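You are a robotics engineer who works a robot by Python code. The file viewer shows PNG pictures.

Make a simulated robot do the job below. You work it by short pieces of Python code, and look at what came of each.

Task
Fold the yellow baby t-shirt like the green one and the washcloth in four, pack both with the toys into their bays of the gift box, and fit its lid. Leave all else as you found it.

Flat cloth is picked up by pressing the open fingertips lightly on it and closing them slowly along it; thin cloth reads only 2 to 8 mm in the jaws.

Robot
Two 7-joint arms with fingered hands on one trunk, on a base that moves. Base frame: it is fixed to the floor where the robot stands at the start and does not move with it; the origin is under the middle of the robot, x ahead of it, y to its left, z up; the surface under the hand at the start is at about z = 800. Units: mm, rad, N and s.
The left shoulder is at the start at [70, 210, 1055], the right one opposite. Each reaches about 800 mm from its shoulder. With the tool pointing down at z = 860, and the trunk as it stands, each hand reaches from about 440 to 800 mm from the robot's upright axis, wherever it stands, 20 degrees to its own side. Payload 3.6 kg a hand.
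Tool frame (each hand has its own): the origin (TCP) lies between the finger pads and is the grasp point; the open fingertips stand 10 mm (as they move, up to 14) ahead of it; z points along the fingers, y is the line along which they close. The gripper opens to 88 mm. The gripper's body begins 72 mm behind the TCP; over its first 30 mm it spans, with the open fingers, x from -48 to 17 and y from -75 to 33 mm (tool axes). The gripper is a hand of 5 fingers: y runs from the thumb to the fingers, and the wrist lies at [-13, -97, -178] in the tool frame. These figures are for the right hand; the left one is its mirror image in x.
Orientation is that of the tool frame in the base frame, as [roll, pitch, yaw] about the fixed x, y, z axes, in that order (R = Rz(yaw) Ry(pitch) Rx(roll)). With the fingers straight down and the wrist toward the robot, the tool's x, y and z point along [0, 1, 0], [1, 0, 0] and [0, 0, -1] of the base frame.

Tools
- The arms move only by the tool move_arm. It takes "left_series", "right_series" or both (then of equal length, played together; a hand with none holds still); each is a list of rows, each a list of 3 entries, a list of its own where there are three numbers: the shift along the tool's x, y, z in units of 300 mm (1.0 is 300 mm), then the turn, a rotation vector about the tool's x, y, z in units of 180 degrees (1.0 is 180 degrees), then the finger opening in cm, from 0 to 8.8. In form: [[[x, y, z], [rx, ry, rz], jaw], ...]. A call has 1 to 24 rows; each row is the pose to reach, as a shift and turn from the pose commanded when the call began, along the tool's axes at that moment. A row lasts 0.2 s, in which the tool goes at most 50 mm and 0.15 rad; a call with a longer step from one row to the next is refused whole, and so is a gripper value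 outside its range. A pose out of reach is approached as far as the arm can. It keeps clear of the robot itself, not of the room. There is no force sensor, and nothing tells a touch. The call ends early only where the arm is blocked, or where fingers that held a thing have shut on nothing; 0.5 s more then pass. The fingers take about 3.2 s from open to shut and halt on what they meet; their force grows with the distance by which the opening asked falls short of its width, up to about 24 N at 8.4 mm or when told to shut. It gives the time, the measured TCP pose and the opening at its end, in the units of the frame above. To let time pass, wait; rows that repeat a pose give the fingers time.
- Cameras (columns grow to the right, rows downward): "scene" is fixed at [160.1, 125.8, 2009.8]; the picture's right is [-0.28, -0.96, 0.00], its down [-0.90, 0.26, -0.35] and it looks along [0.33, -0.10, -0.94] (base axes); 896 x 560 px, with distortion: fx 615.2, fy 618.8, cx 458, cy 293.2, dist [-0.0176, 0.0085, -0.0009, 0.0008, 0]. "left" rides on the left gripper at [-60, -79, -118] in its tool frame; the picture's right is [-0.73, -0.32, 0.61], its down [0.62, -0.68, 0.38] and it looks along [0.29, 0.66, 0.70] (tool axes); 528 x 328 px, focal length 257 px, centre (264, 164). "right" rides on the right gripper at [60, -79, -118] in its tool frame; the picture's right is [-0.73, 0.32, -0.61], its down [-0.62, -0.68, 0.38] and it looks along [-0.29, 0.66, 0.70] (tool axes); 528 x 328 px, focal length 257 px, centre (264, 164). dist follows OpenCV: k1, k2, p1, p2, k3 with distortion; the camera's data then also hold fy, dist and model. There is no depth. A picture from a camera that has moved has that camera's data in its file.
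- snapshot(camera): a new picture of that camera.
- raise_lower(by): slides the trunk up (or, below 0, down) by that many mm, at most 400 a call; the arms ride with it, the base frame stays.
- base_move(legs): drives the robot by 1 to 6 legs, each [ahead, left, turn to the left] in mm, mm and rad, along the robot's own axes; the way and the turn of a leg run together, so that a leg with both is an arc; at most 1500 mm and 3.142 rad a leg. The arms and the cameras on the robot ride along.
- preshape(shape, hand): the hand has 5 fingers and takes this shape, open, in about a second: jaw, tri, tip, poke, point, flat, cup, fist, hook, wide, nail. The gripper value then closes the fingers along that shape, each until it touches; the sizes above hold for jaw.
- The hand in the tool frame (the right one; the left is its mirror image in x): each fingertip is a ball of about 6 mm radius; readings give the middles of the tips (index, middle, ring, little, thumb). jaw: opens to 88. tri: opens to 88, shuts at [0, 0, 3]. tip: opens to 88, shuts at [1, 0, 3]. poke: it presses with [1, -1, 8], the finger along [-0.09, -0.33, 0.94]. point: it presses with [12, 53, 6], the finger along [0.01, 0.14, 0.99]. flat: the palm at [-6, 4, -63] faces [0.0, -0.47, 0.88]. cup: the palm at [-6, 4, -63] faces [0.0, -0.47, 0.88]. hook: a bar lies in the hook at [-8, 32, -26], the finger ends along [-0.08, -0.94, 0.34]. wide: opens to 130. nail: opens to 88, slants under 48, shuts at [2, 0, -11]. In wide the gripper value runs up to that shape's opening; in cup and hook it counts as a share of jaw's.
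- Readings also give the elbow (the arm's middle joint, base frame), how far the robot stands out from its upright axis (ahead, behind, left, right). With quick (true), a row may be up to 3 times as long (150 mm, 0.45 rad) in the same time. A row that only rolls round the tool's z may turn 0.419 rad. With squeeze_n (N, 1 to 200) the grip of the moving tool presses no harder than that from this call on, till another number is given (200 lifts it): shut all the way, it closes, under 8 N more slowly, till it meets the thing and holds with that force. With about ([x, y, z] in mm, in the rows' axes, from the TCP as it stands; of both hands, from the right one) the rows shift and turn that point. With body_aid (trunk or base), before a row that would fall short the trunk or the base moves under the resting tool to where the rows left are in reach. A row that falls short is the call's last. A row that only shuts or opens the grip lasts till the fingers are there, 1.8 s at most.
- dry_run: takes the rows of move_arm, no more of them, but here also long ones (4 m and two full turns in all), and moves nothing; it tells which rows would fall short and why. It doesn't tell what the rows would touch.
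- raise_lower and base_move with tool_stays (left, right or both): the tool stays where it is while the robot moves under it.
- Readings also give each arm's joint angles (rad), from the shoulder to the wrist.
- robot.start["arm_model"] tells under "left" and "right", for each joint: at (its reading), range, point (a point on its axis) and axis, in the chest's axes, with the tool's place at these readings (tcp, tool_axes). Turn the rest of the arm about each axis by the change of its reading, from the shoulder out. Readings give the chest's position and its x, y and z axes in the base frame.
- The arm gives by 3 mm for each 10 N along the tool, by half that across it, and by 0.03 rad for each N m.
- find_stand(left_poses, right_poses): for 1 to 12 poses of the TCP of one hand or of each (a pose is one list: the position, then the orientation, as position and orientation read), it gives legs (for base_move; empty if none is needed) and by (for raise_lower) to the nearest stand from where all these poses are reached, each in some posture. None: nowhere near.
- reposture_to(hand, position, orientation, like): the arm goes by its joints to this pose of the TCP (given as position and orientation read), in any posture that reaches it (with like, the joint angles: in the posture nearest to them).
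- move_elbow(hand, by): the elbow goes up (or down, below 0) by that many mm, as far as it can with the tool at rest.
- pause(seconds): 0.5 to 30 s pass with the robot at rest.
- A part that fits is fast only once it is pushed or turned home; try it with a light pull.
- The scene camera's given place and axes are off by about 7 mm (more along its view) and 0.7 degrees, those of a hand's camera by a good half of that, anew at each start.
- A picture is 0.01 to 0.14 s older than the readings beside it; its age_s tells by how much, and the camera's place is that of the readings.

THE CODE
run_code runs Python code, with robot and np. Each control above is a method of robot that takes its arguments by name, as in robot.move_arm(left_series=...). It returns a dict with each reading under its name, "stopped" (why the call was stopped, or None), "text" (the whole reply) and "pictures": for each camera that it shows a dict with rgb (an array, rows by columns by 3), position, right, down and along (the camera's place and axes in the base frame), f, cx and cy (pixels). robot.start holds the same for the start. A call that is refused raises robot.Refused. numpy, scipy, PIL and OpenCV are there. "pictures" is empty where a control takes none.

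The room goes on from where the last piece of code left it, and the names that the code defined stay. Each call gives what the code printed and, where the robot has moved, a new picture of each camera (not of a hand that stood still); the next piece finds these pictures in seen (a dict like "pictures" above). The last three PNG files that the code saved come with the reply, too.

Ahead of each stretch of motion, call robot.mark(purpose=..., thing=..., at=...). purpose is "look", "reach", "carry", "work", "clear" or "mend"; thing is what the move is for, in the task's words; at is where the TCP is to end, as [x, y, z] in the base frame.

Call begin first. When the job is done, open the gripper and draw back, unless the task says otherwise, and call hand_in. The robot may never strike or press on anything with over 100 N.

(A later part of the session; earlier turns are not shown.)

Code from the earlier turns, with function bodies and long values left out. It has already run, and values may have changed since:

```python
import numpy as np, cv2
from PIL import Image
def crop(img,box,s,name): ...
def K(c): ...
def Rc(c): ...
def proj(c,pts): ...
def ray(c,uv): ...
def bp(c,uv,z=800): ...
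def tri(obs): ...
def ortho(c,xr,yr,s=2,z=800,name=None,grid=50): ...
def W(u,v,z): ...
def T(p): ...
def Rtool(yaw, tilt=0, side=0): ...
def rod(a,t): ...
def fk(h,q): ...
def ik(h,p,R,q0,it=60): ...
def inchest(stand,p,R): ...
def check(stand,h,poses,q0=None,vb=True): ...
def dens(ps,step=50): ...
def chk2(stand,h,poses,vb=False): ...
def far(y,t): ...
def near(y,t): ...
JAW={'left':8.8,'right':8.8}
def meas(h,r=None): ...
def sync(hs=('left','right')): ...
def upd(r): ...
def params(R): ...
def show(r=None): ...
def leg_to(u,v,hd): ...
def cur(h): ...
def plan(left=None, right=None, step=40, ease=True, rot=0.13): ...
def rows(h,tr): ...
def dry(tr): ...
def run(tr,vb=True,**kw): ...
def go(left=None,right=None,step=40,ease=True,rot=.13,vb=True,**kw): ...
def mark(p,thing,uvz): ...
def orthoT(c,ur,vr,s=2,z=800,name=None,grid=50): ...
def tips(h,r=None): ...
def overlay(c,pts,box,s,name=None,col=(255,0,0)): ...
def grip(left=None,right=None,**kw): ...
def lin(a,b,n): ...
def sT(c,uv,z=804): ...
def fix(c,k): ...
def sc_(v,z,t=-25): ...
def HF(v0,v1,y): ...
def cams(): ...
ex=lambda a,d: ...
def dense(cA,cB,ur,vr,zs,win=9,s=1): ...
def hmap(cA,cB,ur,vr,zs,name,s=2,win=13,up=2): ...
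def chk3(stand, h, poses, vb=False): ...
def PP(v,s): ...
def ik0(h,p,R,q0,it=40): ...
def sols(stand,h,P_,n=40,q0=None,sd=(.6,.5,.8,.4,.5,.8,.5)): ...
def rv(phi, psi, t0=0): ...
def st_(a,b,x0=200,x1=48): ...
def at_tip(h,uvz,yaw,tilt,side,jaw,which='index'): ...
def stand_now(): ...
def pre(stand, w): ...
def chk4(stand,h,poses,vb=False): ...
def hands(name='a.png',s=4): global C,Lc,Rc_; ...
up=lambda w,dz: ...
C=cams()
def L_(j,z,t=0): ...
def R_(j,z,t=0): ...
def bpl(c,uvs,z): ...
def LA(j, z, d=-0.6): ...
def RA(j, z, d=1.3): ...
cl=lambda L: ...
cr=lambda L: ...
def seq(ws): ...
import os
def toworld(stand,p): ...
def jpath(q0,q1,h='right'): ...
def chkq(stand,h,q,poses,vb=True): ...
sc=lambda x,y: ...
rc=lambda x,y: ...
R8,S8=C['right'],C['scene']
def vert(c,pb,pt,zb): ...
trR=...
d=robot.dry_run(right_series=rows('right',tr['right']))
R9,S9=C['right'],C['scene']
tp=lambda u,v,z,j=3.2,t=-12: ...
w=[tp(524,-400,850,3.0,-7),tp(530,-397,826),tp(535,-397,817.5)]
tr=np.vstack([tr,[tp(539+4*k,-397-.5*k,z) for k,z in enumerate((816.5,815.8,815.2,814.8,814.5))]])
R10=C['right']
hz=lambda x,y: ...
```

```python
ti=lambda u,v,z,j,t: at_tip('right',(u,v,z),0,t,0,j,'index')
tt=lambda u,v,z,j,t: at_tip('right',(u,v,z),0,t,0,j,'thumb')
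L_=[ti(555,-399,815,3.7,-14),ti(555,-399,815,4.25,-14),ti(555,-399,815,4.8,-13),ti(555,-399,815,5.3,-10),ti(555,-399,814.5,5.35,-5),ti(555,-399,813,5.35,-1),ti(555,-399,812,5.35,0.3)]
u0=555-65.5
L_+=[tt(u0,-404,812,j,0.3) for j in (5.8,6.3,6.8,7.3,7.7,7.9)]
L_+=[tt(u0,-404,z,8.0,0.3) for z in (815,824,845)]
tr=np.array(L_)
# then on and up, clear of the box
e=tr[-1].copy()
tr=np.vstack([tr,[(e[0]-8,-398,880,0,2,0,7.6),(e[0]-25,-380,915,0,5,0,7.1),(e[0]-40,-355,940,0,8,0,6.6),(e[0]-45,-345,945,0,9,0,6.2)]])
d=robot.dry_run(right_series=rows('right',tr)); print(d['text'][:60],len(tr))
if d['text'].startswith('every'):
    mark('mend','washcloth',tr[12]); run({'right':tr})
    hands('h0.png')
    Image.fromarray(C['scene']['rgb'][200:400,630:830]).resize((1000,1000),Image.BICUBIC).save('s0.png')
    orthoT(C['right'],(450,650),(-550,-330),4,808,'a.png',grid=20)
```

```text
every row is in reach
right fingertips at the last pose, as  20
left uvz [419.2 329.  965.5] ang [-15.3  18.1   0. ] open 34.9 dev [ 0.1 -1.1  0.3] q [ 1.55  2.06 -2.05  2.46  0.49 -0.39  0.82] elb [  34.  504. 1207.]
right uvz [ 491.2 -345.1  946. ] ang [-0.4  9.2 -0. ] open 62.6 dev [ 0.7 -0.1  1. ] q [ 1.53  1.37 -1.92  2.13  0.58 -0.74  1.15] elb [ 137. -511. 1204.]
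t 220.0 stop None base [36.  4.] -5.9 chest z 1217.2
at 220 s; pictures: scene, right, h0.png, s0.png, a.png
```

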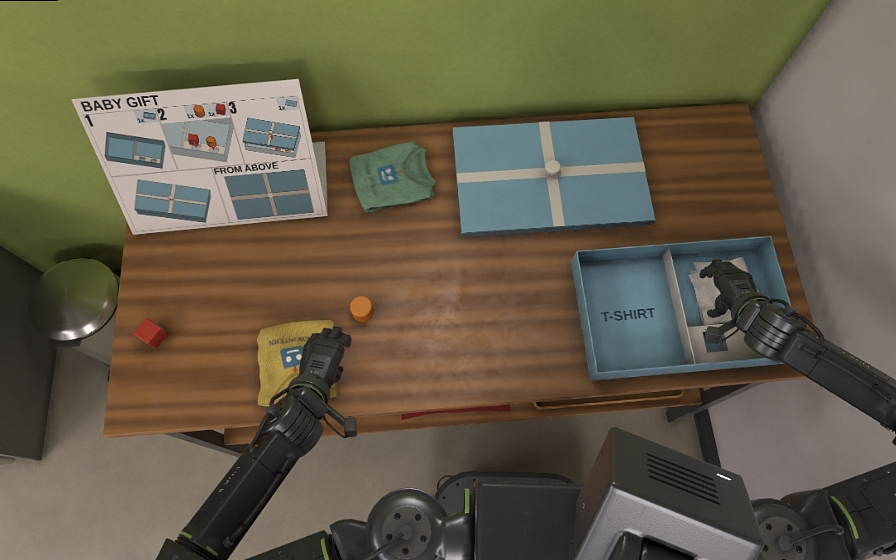

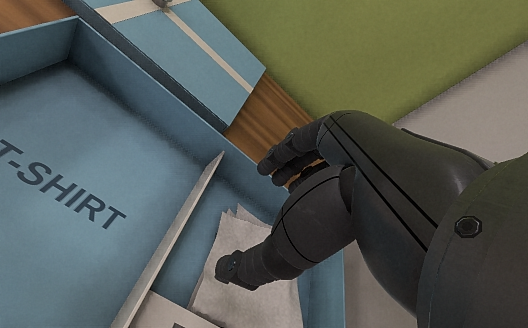

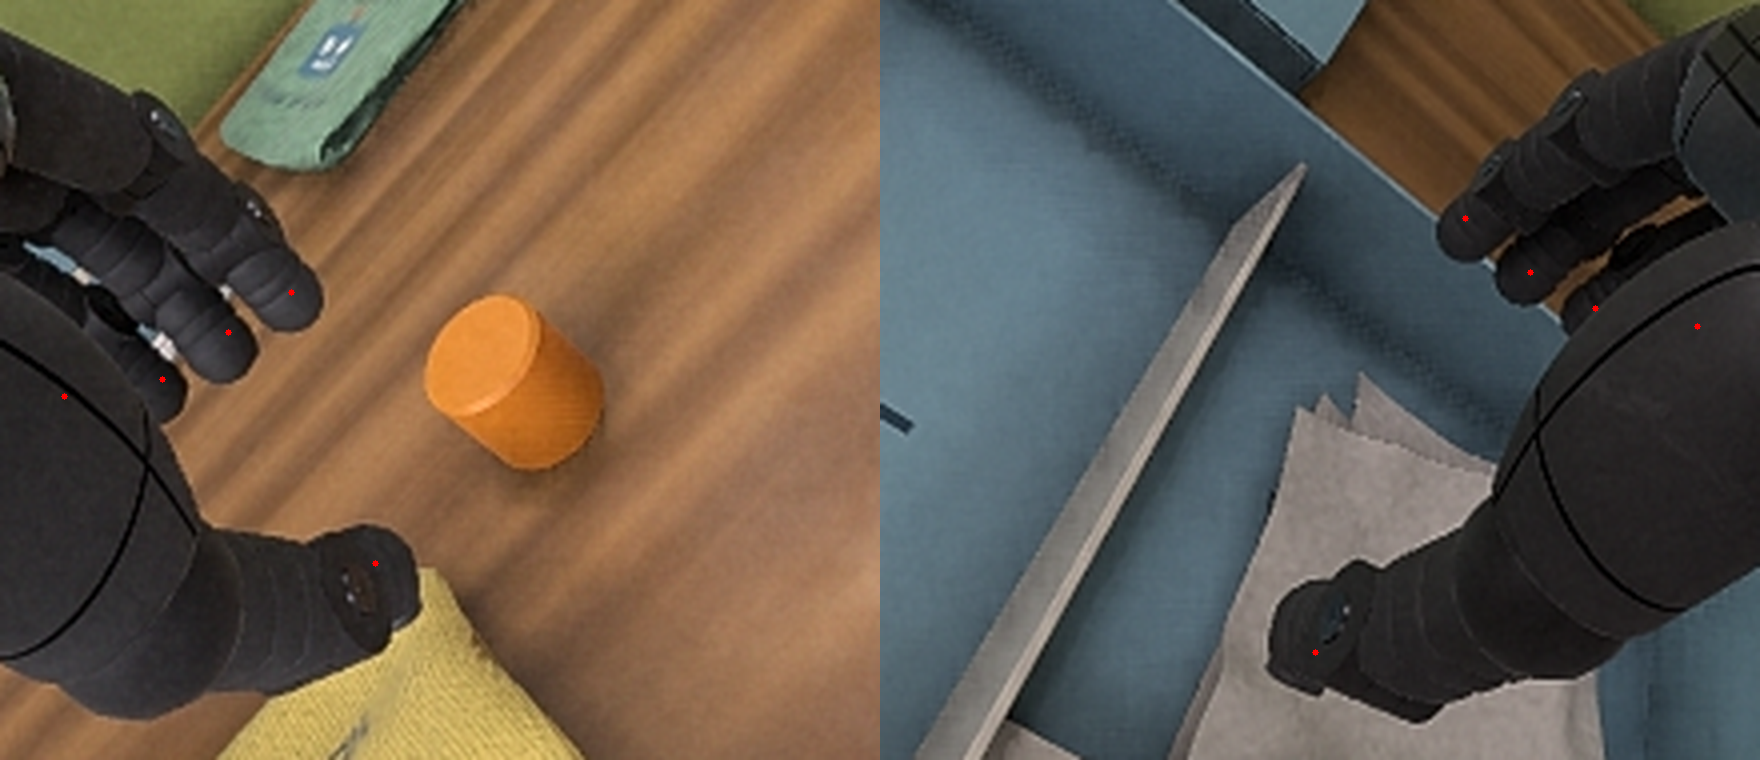

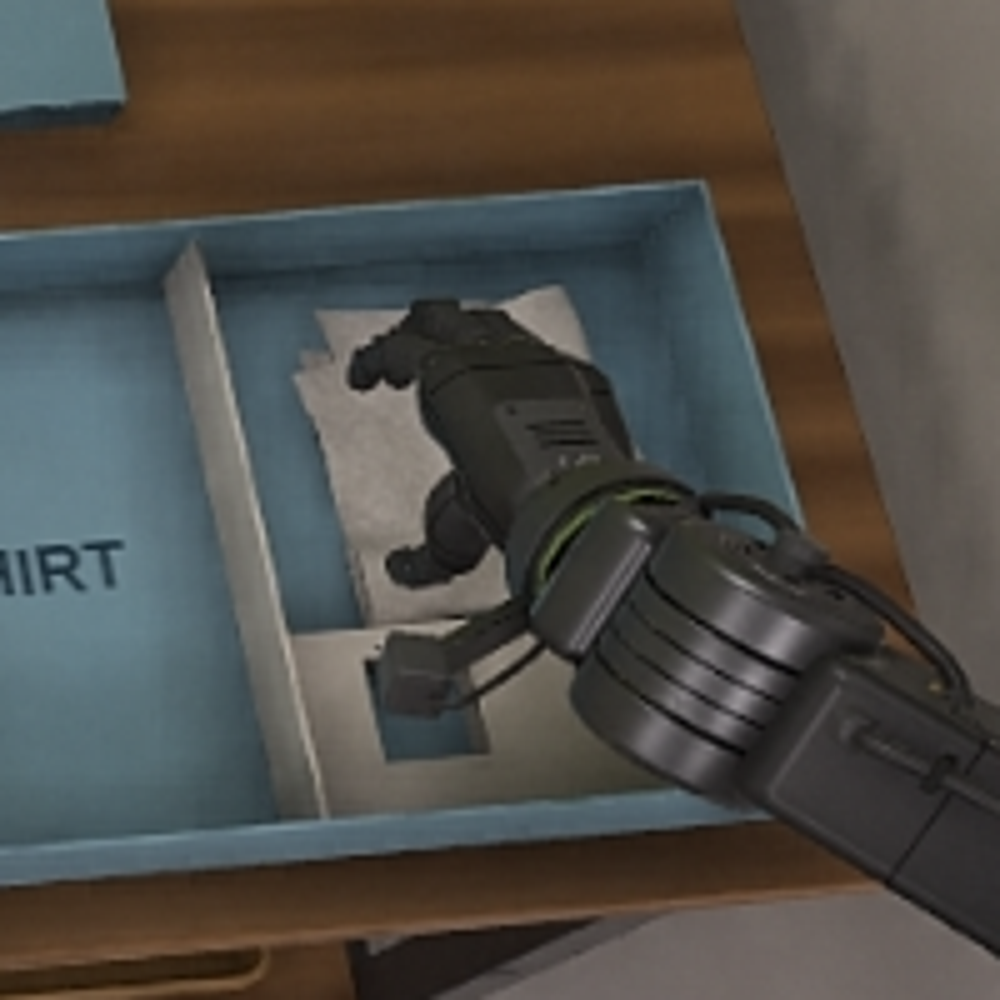

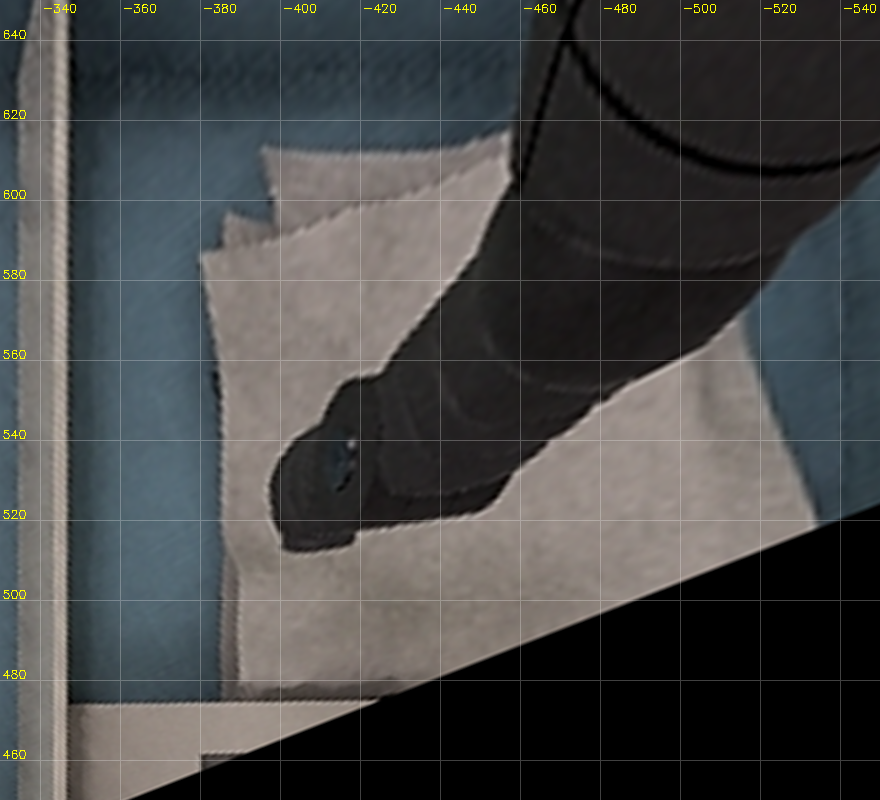

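```python
R11=C['right']
VC=446.5
def sandw(h,vc=VC,half=45,yaw=15,P=((398,812,28,8.6),(380,812,35,7.0),(362,812,43,5.4),(349,812,48,3.8),(343,813,50,2.2),(340,814,50,.6))):
    sg=1 if h=='left' else -1
    return [at_tip(h,(u,vc+sg*half,z),-sg*yaw,t,0,j,'index') for u,z,t,j in P]
for h in('left','right'): print(np.round(sandw(h)[0]),np.round(sandw(h)[-1]))
for st in ((-60,446,0,1217),(-100,446,0,1217),(-140,446,0,1217),(-140,446,0,1150)):
    out=[]
    for h in('left','right'):
        sg=1 if h=='left' else -1
        ps=[up(sandw(h)[0],110)]+sandw(h)+[(400,VC+sg*50,900,-sg*15,38,0,0),(470,VC+sg*50,1040,-sg*15,30,0,0)]
        out.append(chk4(st,h,ps))
    print(st,out)
st=(-120,446,0,1217)
chk4(st,'right',[up(sandw('right')[0],110)]+sandw('right')+[(400,VC-50,900,15,38,0,0),(470,VC-50,1040,15,30,0,0)],True)
orthoT(C['scene'],(330,580),(340,560),4,810,'a.png',grid=20)
```

```text
[356. 508. 792. -15.  28.   0.   9.] [333. 498. 809. -15.  50.   0.   1.]
[356. 385. 792.  15.  28.   0.   9.] [333. 395. 809.  15.  50.   0.   1.]
(-60, 446, 0, 1217) [(0.09, (6, (470, 496, 1040, -15, 30))), (0.09, (6, (470, 396, 1040, 15, 30)))]
(-100, 446, 0, 1217) [(0.19, (6, (470, 496, 1040, -15, 30))), (0.18, (6, (470, 396, 1040, 15, 30)))]
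(-140, 446, 0, 1217) [(0.29, (6, (470, 496, 1040, -15, 30))), (0.29, (6, (470, 396, 1040, 15, 30)))]
(-140, 446, 0, 1150) [(0.21, (6, (356, 507, 901, -15, 28))), (0.2, (6, (356, 385, 901, 15, 28)))]
[ 490. -345.  945.   -0.    9.   -0.] err 0 [ 1.22  1.37 -1.58  2.13  0.61 -0.78  1.07] elb [ 151. -506.  -31.] wr [ 367. -326. -112.]
[ 493. -297.  936.    2.   13.   -0.] err 0 [ 1.02  1.28 -1.43  2.2   0.39 -0.86  1.21] elb [ 168. -496.  -56.] wr [ 355. -283. -129.]
[ 495. -249.  928.    4.   17.   -0.] err 0 [ 0.88  1.16 -1.34  2.23  0.21 -0.96  1.28] elb [ 186. -481.  -89.] wr [ 344. -241. -147.]
[ 498. -201.  919.    5.   20.   -0.] err 0 [ 0.76  1.02 -1.28  2.24  0.05 -1.04  1.29] elb [ 201. -457. -128.] wr [ 334. -199. -165.]
[ 500. -153.  910.    7.   24.   -0.] err 0 [ 0.62  0.86 -1.2   2.21 -0.11 -1.09  1.24] elb [ 205. -425. -174.] wr [ 324. -158. -184.]
[ 503. -105.  902.    9.   28.   -0.] err 0 [ 0.46  0.67 -1.1   2.15 -0.26 -1.08  1.14] elb [ 194. -382. -222.] wr [ 316. -117. -204.]
[356. 385. 902.  15.  28.   0.] err 0 [ 0.37  0.63 -0.99  2.15 -0.26 -1.06  1.04] elb [ 177. -372. -238.] wr [ 316. -117. -204.]
[356. 385. 865.  15.  28.   0.] err 0 [ 0.25  0.58 -0.93  2.06 -0.34 -0.94  1.02] elb [ 153. -359. -256.] wr [ 316. -117. -241.]
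[356. 385. 828.  15.  28.   0.] err 0 [ 0.18  0.53 -0.89  1.95 -0.42 -0.83  1.03] elb [ 135. -346. -268.] wr [ 316. -117. -277.]
[356. 385. 792.  15.  28.   0.] err 0 [ 0.12  0.48 -0.86  1.83 -0.52 -0.72  1.07] elb [ 122. -333. -278.] wr [ 316. -117. -314.]
[347. 388. 791.  15.  35.   0.] err 0 [ 0.01  0.43 -0.79  1.8  -0.8  -0.59  1.22] elb [  90. -321. -287.] wr [ 295. -118. -336.]
[338. 390. 792.  15.  43.   0.] err 0 [-0.12  0.35 -0.68  1.75 -1.25 -0.44  1.51] elb [  55. -299. -295.] wr [ 276. -118. -361.]
[332. 392. 795.  15.  48.   0.] err 0 [-0.11  0.38 -0.74  1.72 -1.53 -0.5   1.8 ] elb [  57. -306. -293.] wr [ 265. -117. -375.]
[332. 393. 802.  15.  50.   0.] err 0 [-0.06  0.43 -0.83  1.72 -1.54 -0.59  1.86] elb [  70. -319. -289.] wr [ 263. -116. -375.]
[333. 395. 809.  15.  50.   0.] err 0 [-0.04  0.44 -0.85  1.75 -1.49 -0.61  1.82] elb [  76. -323. -287.] wr [ 265. -115. -368.]
[356. 395. 839.  15.  46.   0.] err 0 [-0.01  0.43 -0.79  1.86 -1.09 -0.57  1.44] elb [  87. -321. -287.] wr [ 290. -113. -324.]
[378. 396. 870.  15.  42.   0.] err 0 [ 0.11  0.46 -0.8   1.93 -0.73 -0.67  1.16] elb [ 119. -328. -280.] wr [ 317. -112. -280.]
[400. 396. 900.  15.  38.   0.] err 0 [ 0.24  0.47 -0.81  1.98 -0.45 -0.79  0.98] elb [ 154. -330. -270.] wr [ 344. -110. -237.]
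[418. 396. 935.  15.  36.   0.] err 0 [ 0.34  0.46 -0.79  2.01 -0.27 -0.9   0.86] elb [ 181. -328. -261.] wr [ 364. -109. -195.]
[435. 396. 970.  15.  34.   0.] err 0 [ 0.44  0.44 -0.76  2.02 -0.12 -1.    0.77] elb [ 210. -323. -249.] wr [ 385. -108. -154.]
[ 452.  396. 1005.   15.   32.    0.] err 0 [ 0.58  0.43 -0.76  2.    0.02 -1.1   0.73] elb [ 242. -321. -229.] wr [ 405. -107. -113.]
[ 470.  396. 1040.   15.   30.    0.] err 0 [ 0.76  0.46 -0.83  1.96  0.16 -1.18  0.77] elb [ 278. -329. -191.] wr [ 426. -106.  -71.]
at 220 s; pictures: a.png
```

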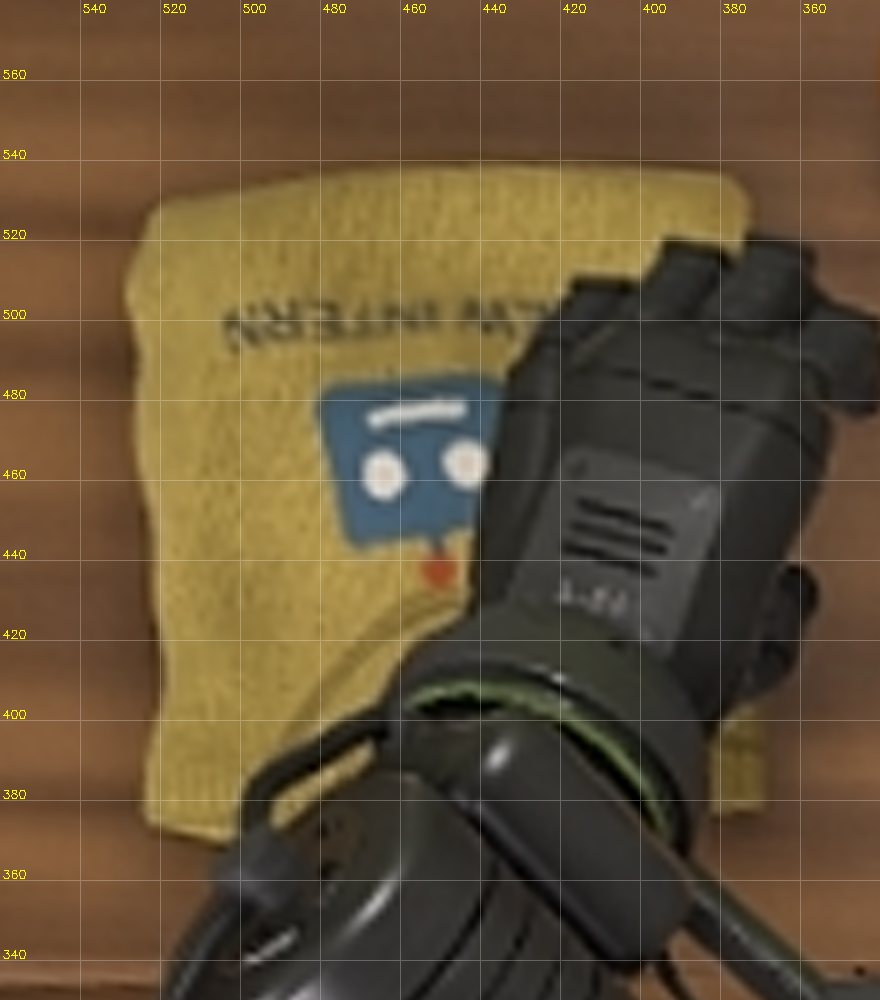

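```python
st=np.array((-125,448,0,stand_now()[3]))
VC=448
pl=pre(st,(372,VC+62,915,-15,25,0,8.6)); pr=pre(st,(372,VC-62,915,15,25,0,8.6))
print(np.round(pl),np.round(pr))
JAW['right']=6.26; JAW['left']=3.49
tr=plan([pl],[pr],step=34)
d=robot.dry_run(**{h+'_series':rows(h,t) for h,t in tr.items()}); print(d['text'][:60],len(tr['left']))
if d['text'].startswith('every'):
    mark('reach','yellow baby t-shirt',(372,VC+62,915)); r=run(tr)
    S12=cams()['scene']
    if not r['stopped']:
        r=upd(robot.base_move(legs=[leg_to(*st[:3])])); print(r['stopped']); sync(); show()
    hands('h0.png')
    orthoT(C['scene'],(330,660),(-570,-110),3,808,'s0.png',grid=20)
    orthoT(C['scene'],(300,580),(320,580),4,810,'a.png',grid=20)
```

```text
[536.  15. 915. -21.  25.   0.   9.] [ 524. -109.  915.    9.   25.    0.    9.]
every row is in reach
left fingertips at the last pose, as n 12
left uvz [538.2  15.2 914.2] ang [-20.6  24.9   0.4] open 80.3 dev [ 1.9  0.5 -0.8] q [ 1.39  0.66 -2.03  2.13 -0.06 -1.2   1.82] elb [ 394.  350. 1159.]
right uvz [ 524.  -109.2  915.7] ang [ 8.8 25.1 -0.1] open 82.6 dev [ 0.5 -0.6  0.7] q [ 1.25  0.72 -1.87  2.13 -0.08 -1.17  1.68] elb [ 292. -414. 1130.]
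t 223.8 stop None base [36.  4.] -5.9 chest z 1217.1
None
left uvz [376.7 519.8 913.9] ang [-14.5  24.8   0.1] open 80.3 dev [0. 0. 0.] q [ 1.39  0.66 -2.03  2.12 -0.06 -1.19  1.83] elb [ 197.  838. 1159.]
right uvz [375.  394.3 915.2] ang [14.7 25.1 -0. ] open 82.6 dev [0. 0. 0.] q [ 1.25  0.72 -1.87  2.13 -0.08 -1.17  1.68] elb [ 176.   68. 1130.]
t 226.8 stop None base [-126.  464.] -0.3 chest z 1217.1
at 227 s; pictures: scene, right, left, h0.png, s0.png, a.png
```

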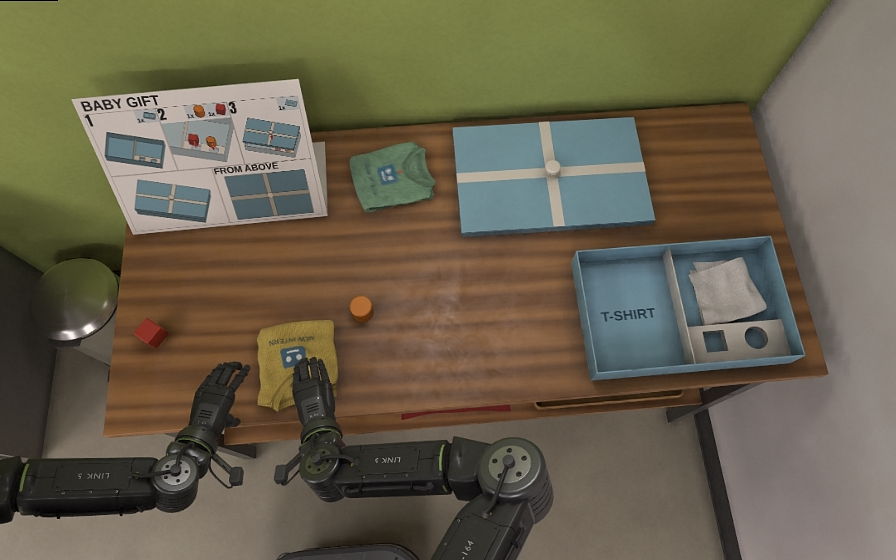

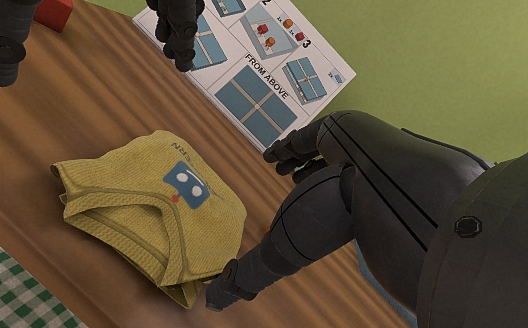

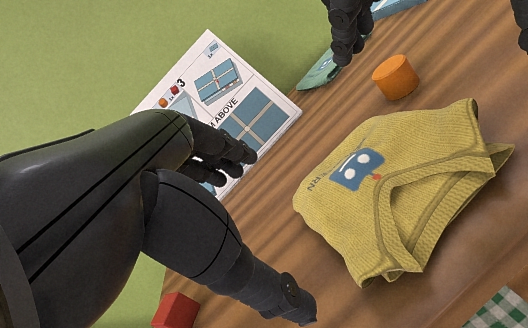

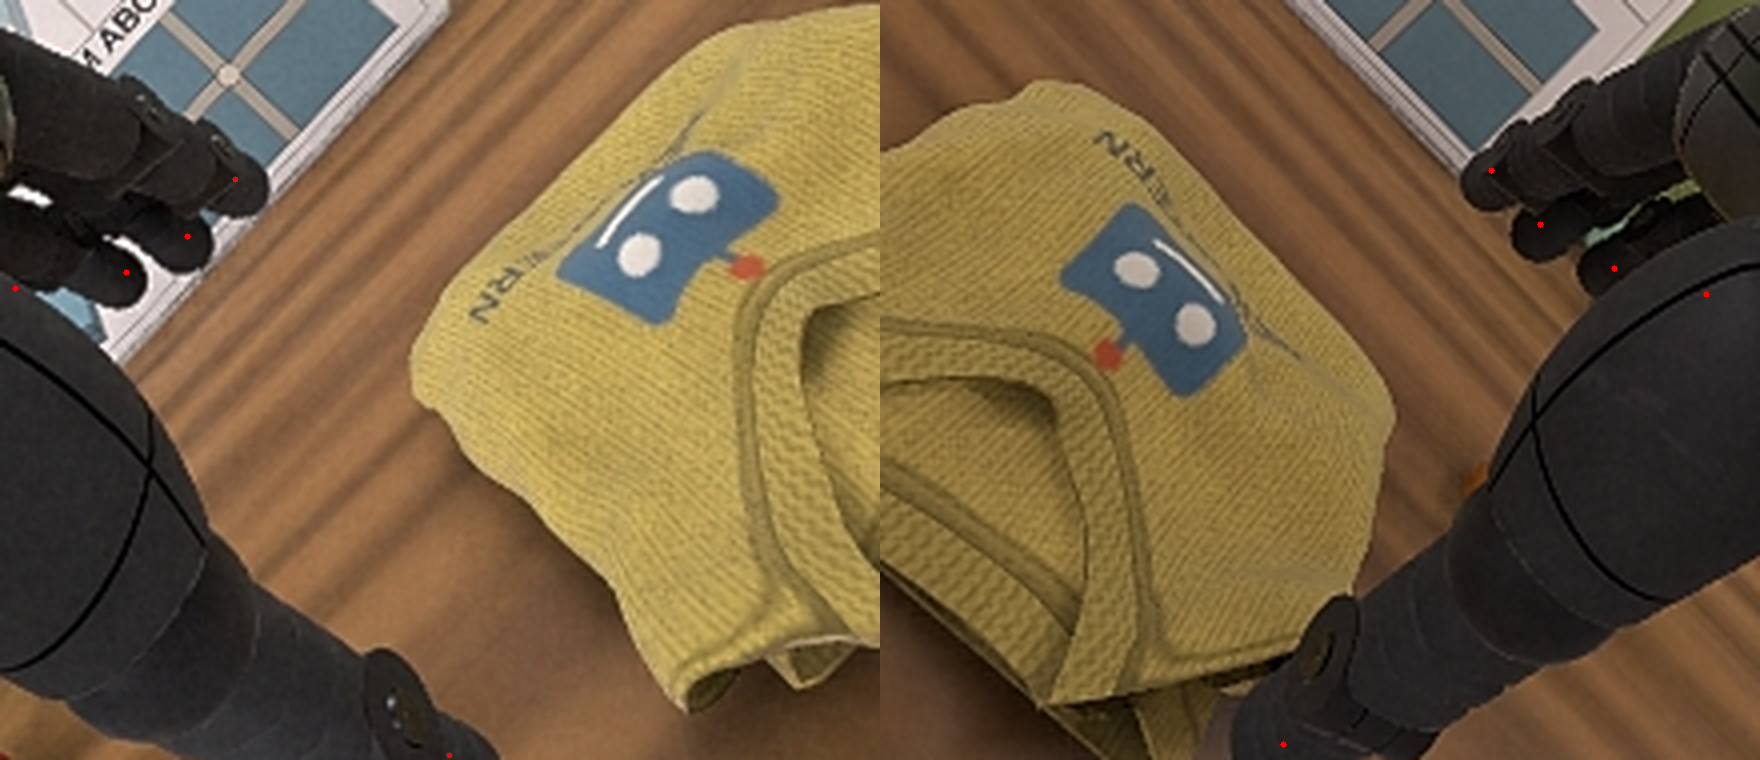

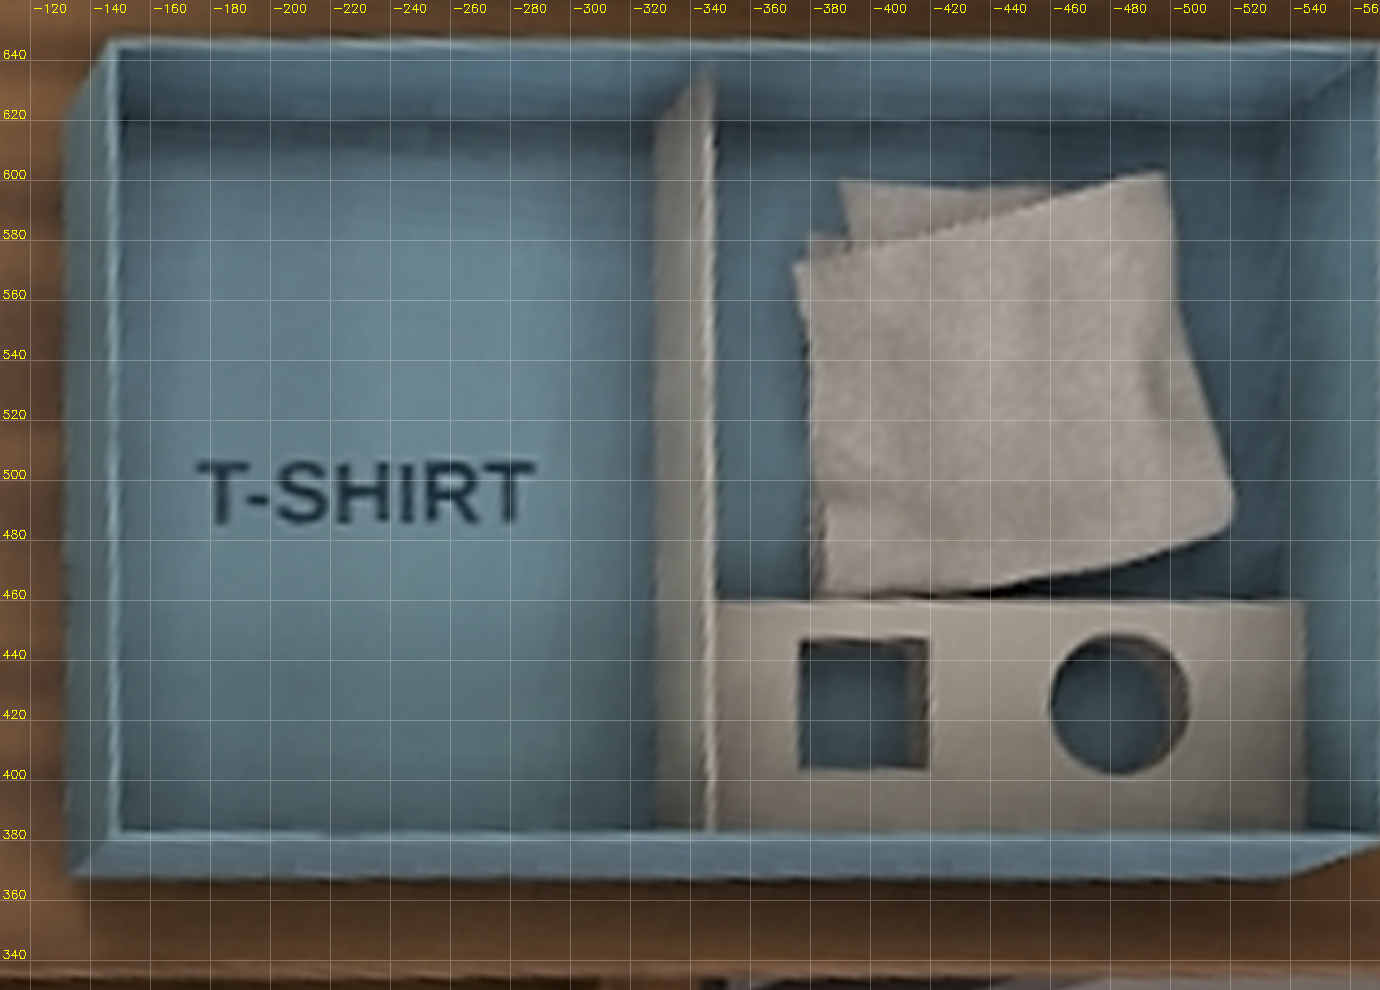

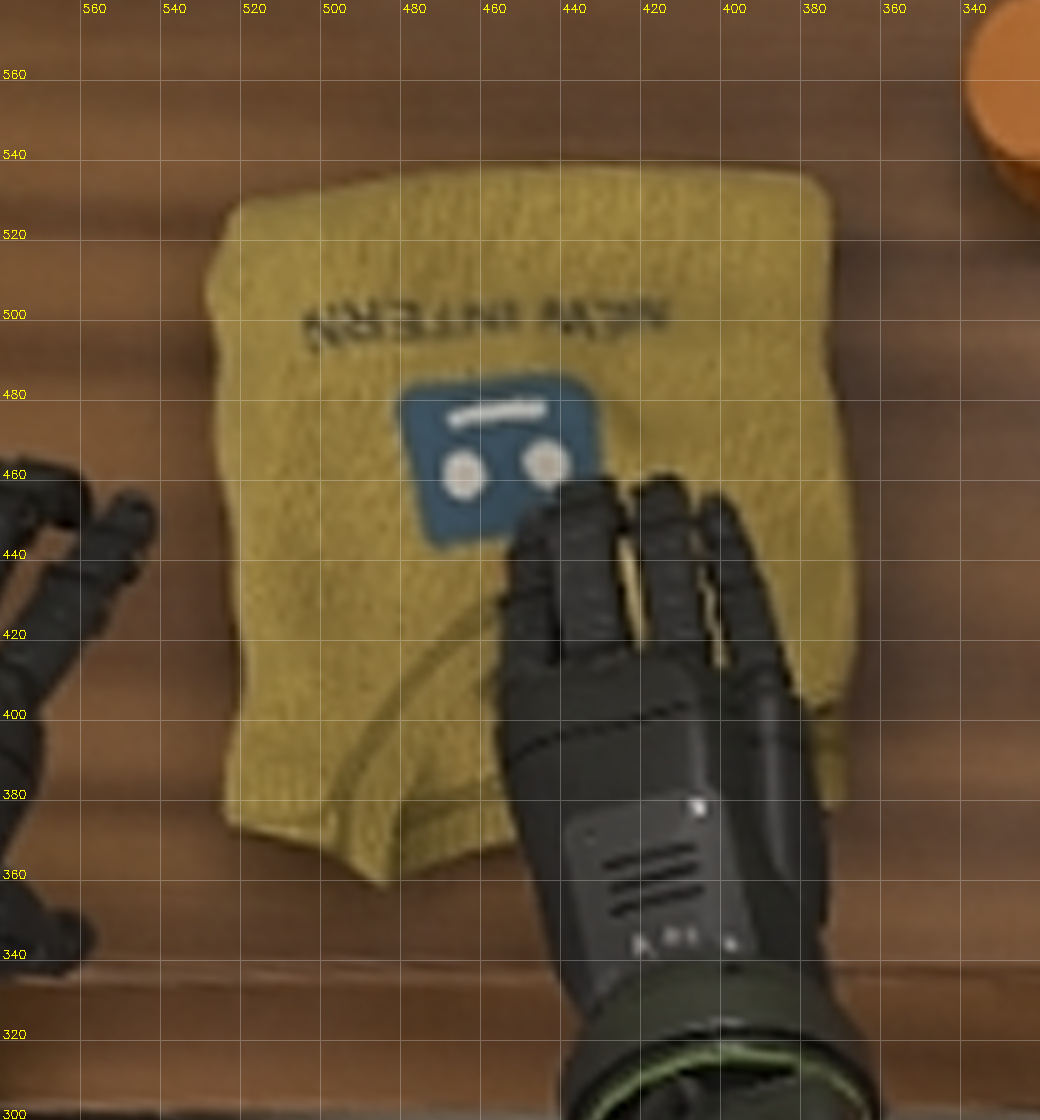

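```python
L13,R13,S13=C['left'],C['right'],C['scene']
Image.fromarray(R13['rgb'][120:328,0:270]).resize((1620,1248),Image.BICUBIC).save('a.png')
Image.fromarray(L13['rgb'][90:328,270:528]).resize((1548,1428),Image.BICUBIC).save('b.png')
o=[]
for c in (L13,R13):
    orthoT(c,(310,560),(340,560),4,803,'o1.png',grid=20); o.append(np.array(Image.open('o1.png')))
os.remove('o1.png'); Image.fromarray(np.hstack(o)).save('c.png')
```

```text
at 227 s; pictures: a.png, b.png, c.png
```

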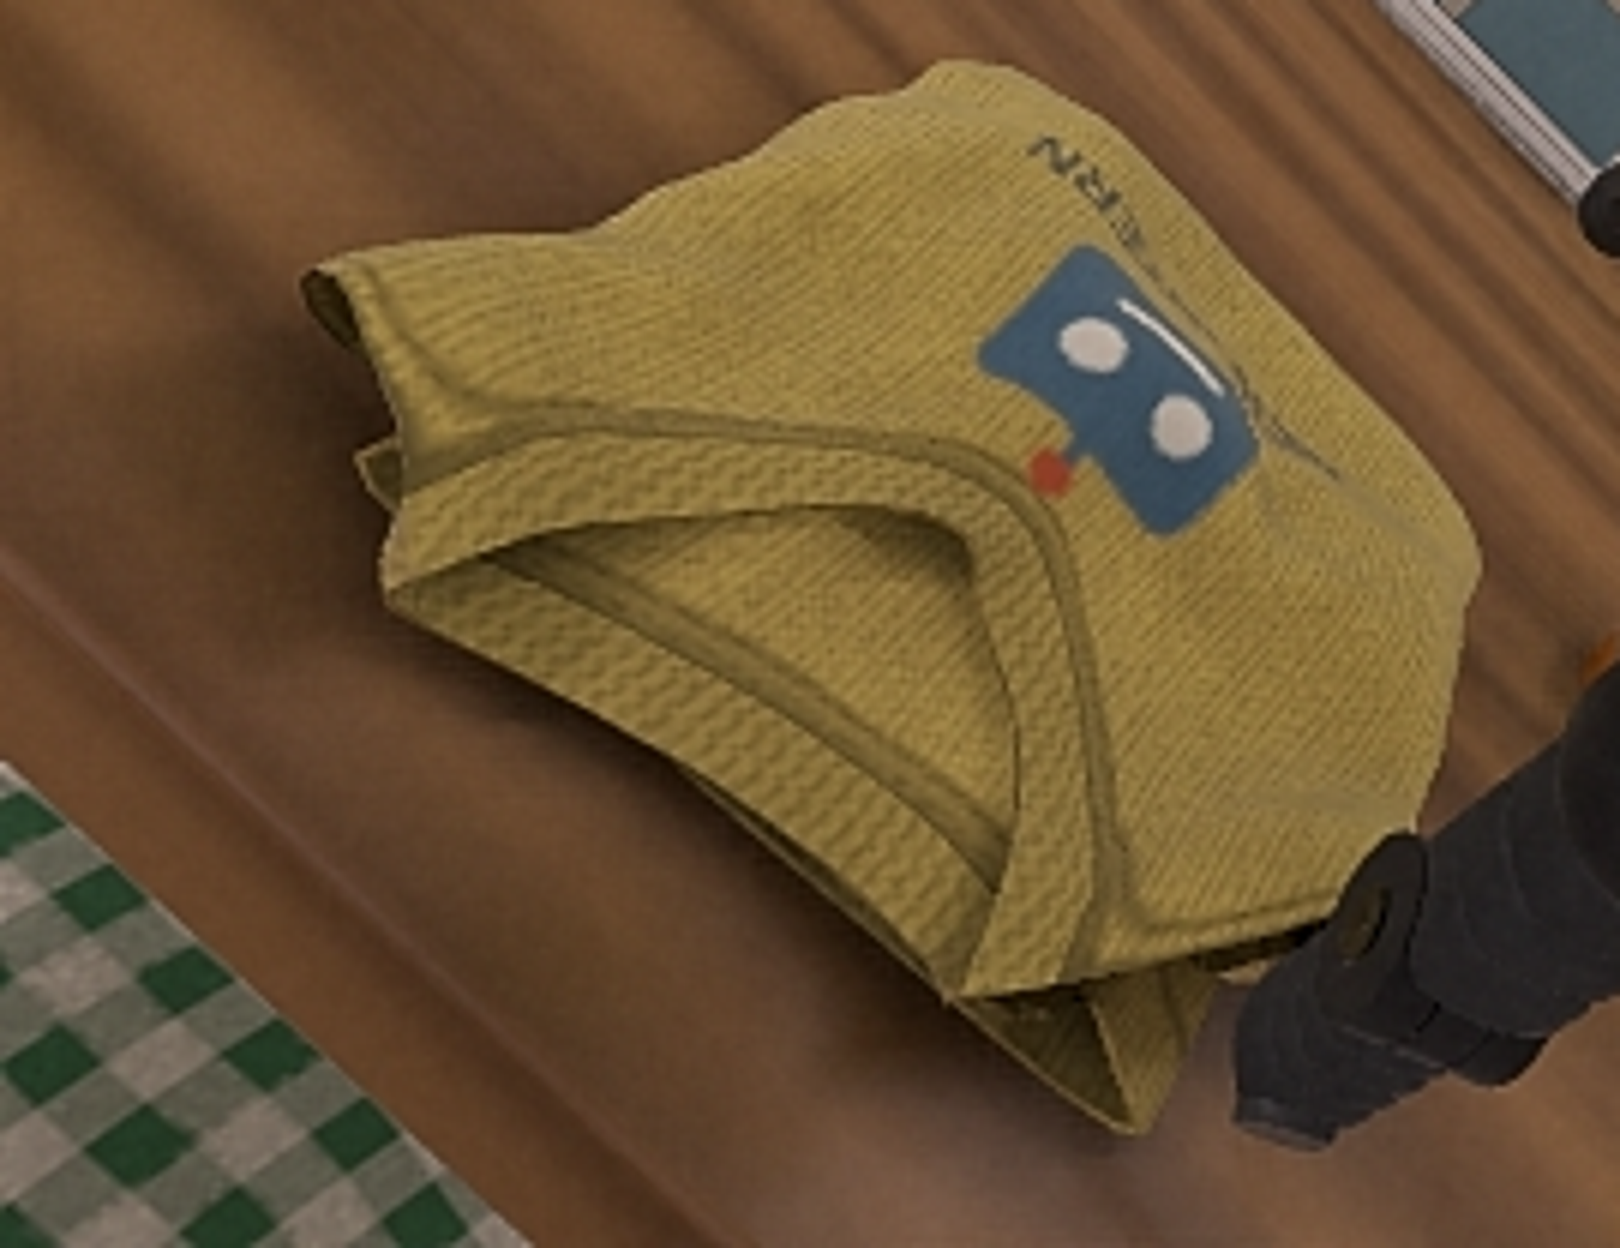

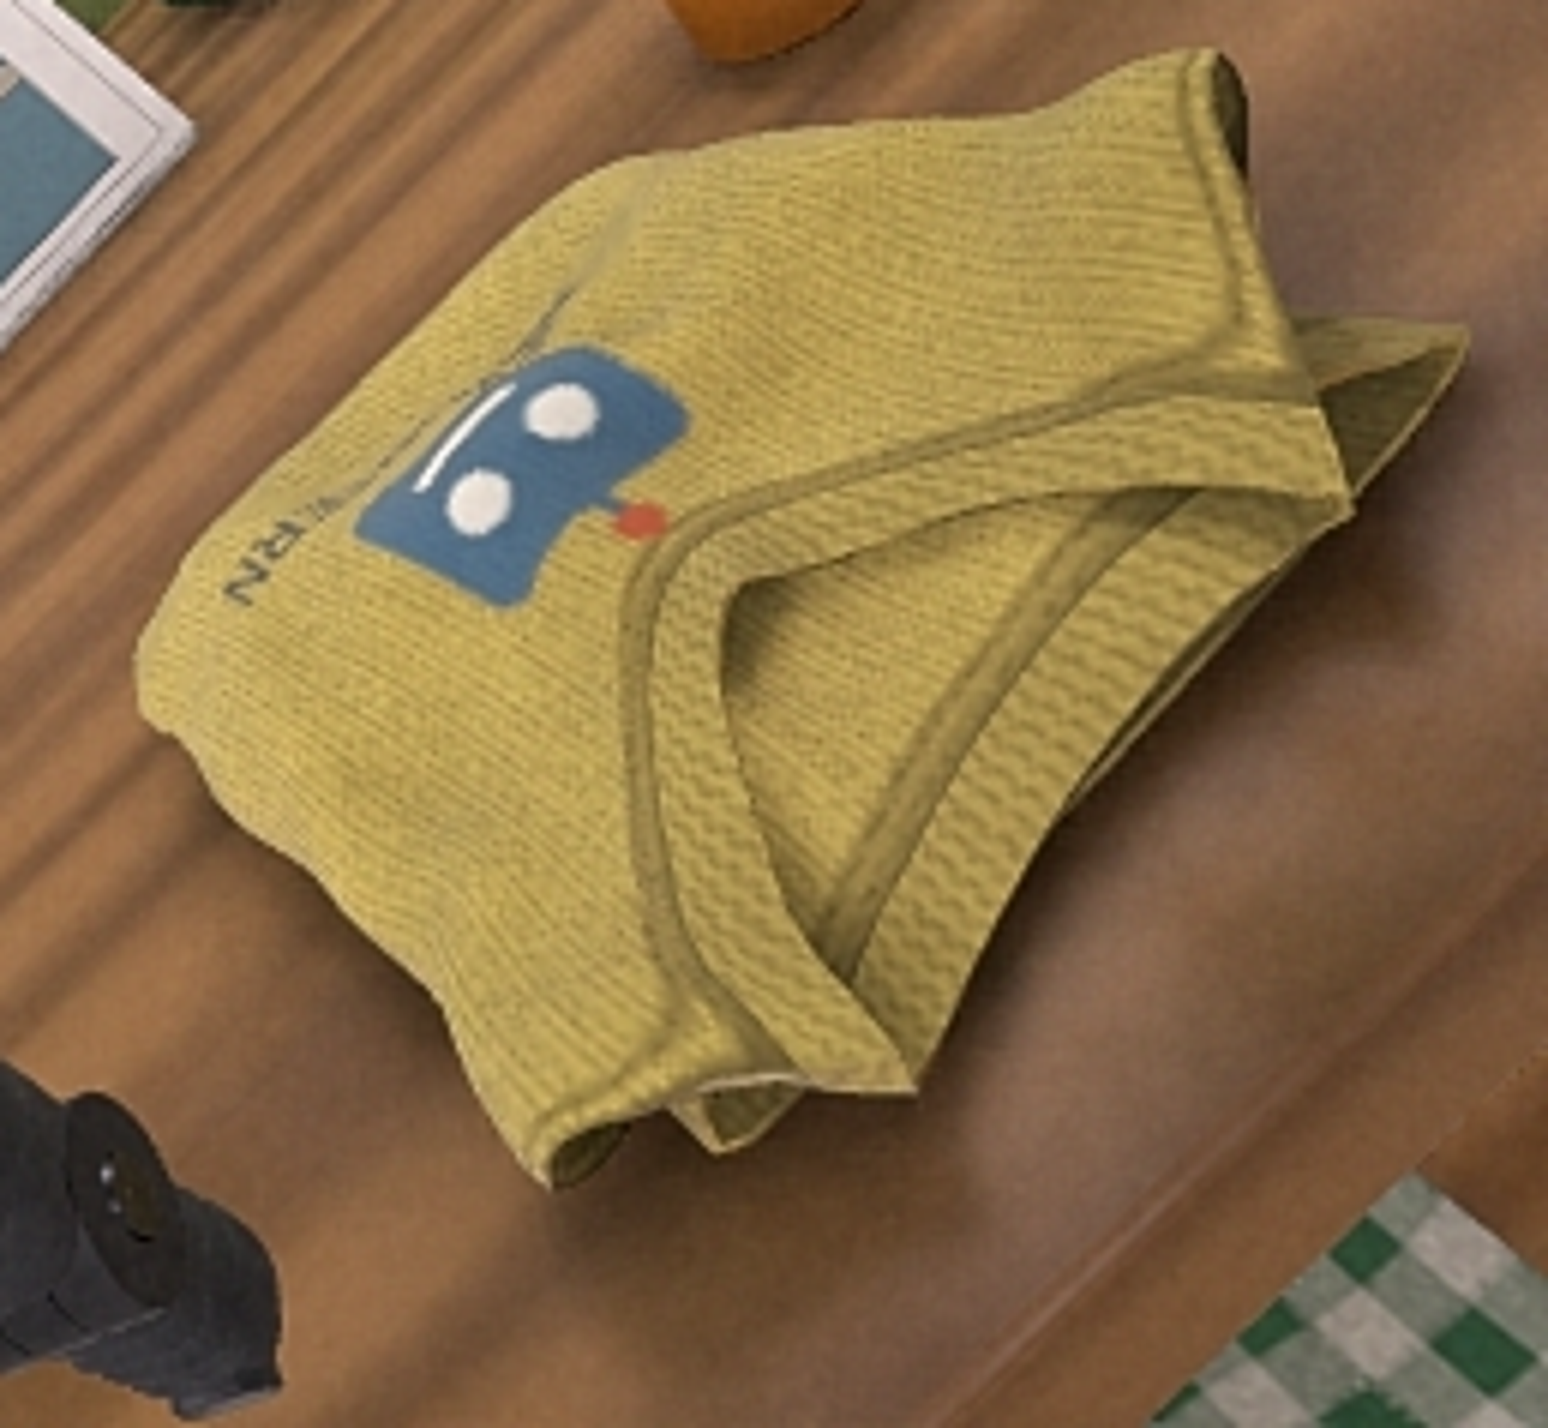

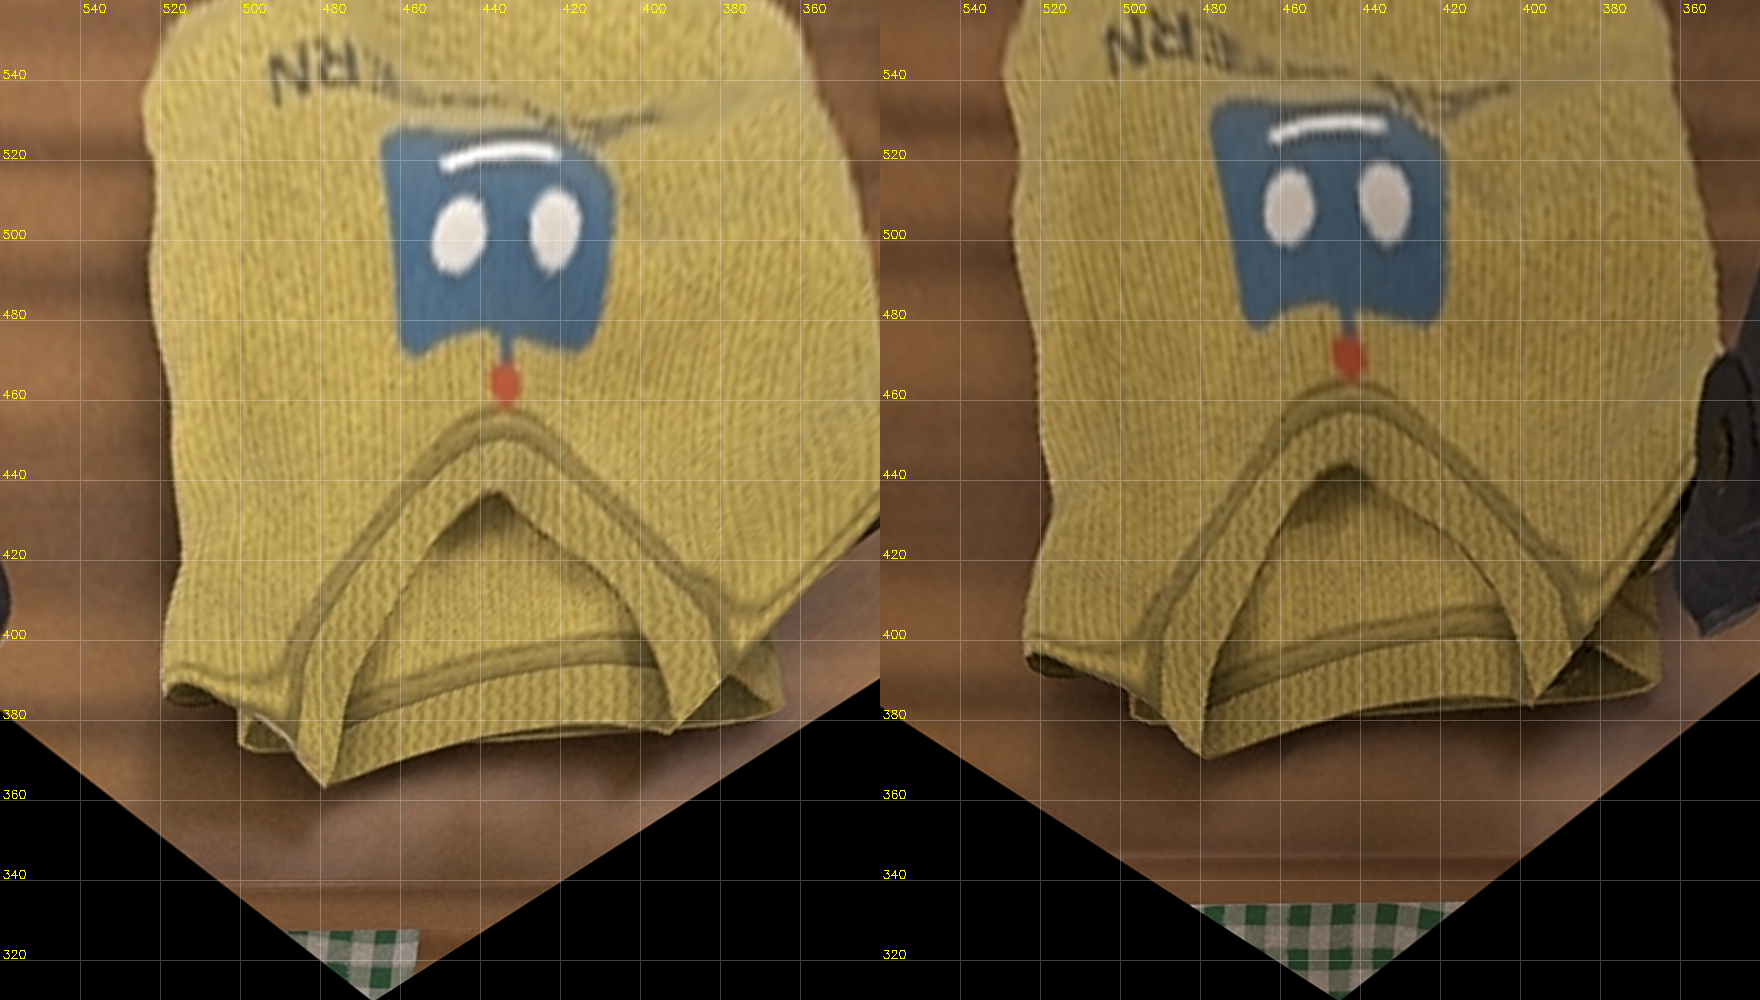

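```python
JAW['left']=8.03;JAW['right']=8.26
VL,VR=484,398
iL=lambda u,z,t,j: at_tip('left',(u,VL,z),-15,t,0,j,'index')
iR=lambda u,z,t,j: at_tip('right',(u,VR,z),15,t,0,j,'index')
wl=[iL(407,872,22,8.8),iL(407,835,22,8.8),iL(407,813,22,8.8)]
wr=[iR(412,872,22,8.8),iR(412,835,22,8.8),iR(412,813,22,8.8)]
tr=plan(wl,wr,step=20)
d=robot.dry_run(**{h+'_series':rows(h,t) for h,t in tr.items()}); print(d['text'][:60],len(tr['left']))
if d['text'].startswith('every'):
    mark('reach','yellow baby t-shirt',wl[-1]); r=run(tr)
    hands('h0.png')
    for h in('left','right'): print(h,[T(x).round(1).tolist() for x in tips(h)])
```

```text
every row is in reach
left fingertips at the last pose, as n 8
left uvz [361.8 502.1 798. ] ang [-15.1  22.2  -0. ] open 82.2 dev [-0.7  1.   0.9] q [ 1.15  0.51 -2.09  1.83 -0.24 -1.13  1.96] elb [ 196.  798. 1090.]
right uvz [366.5 381.8 798.6] ang [14.9 22.4 -0.2] open 87.7 dev [-0.9  0.9  1.5] q [ 1.03  0.66 -1.92  1.85 -0.31 -1.02  1.83] elb [ 160.   83. 1075.]
t 228.8 stop None base [-126.  464.] -0.3 chest z 1217.2
left [[405.2, 485.7, 815.2], [409.4, 498.5, 813.9], [412.4, 512.2, 816.9], [407.6, 526.4, 830.3], [318.1, 514.3, 778.0]]
right [[410.0, 398.8, 816.0], [414.6, 385.3, 814.5], [416.7, 372.4, 817.8], [410.7, 356.4, 829.2], [322.6, 370.6, 778.0]]
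at 229 s; pictures: scene, right, left, h0.png
```

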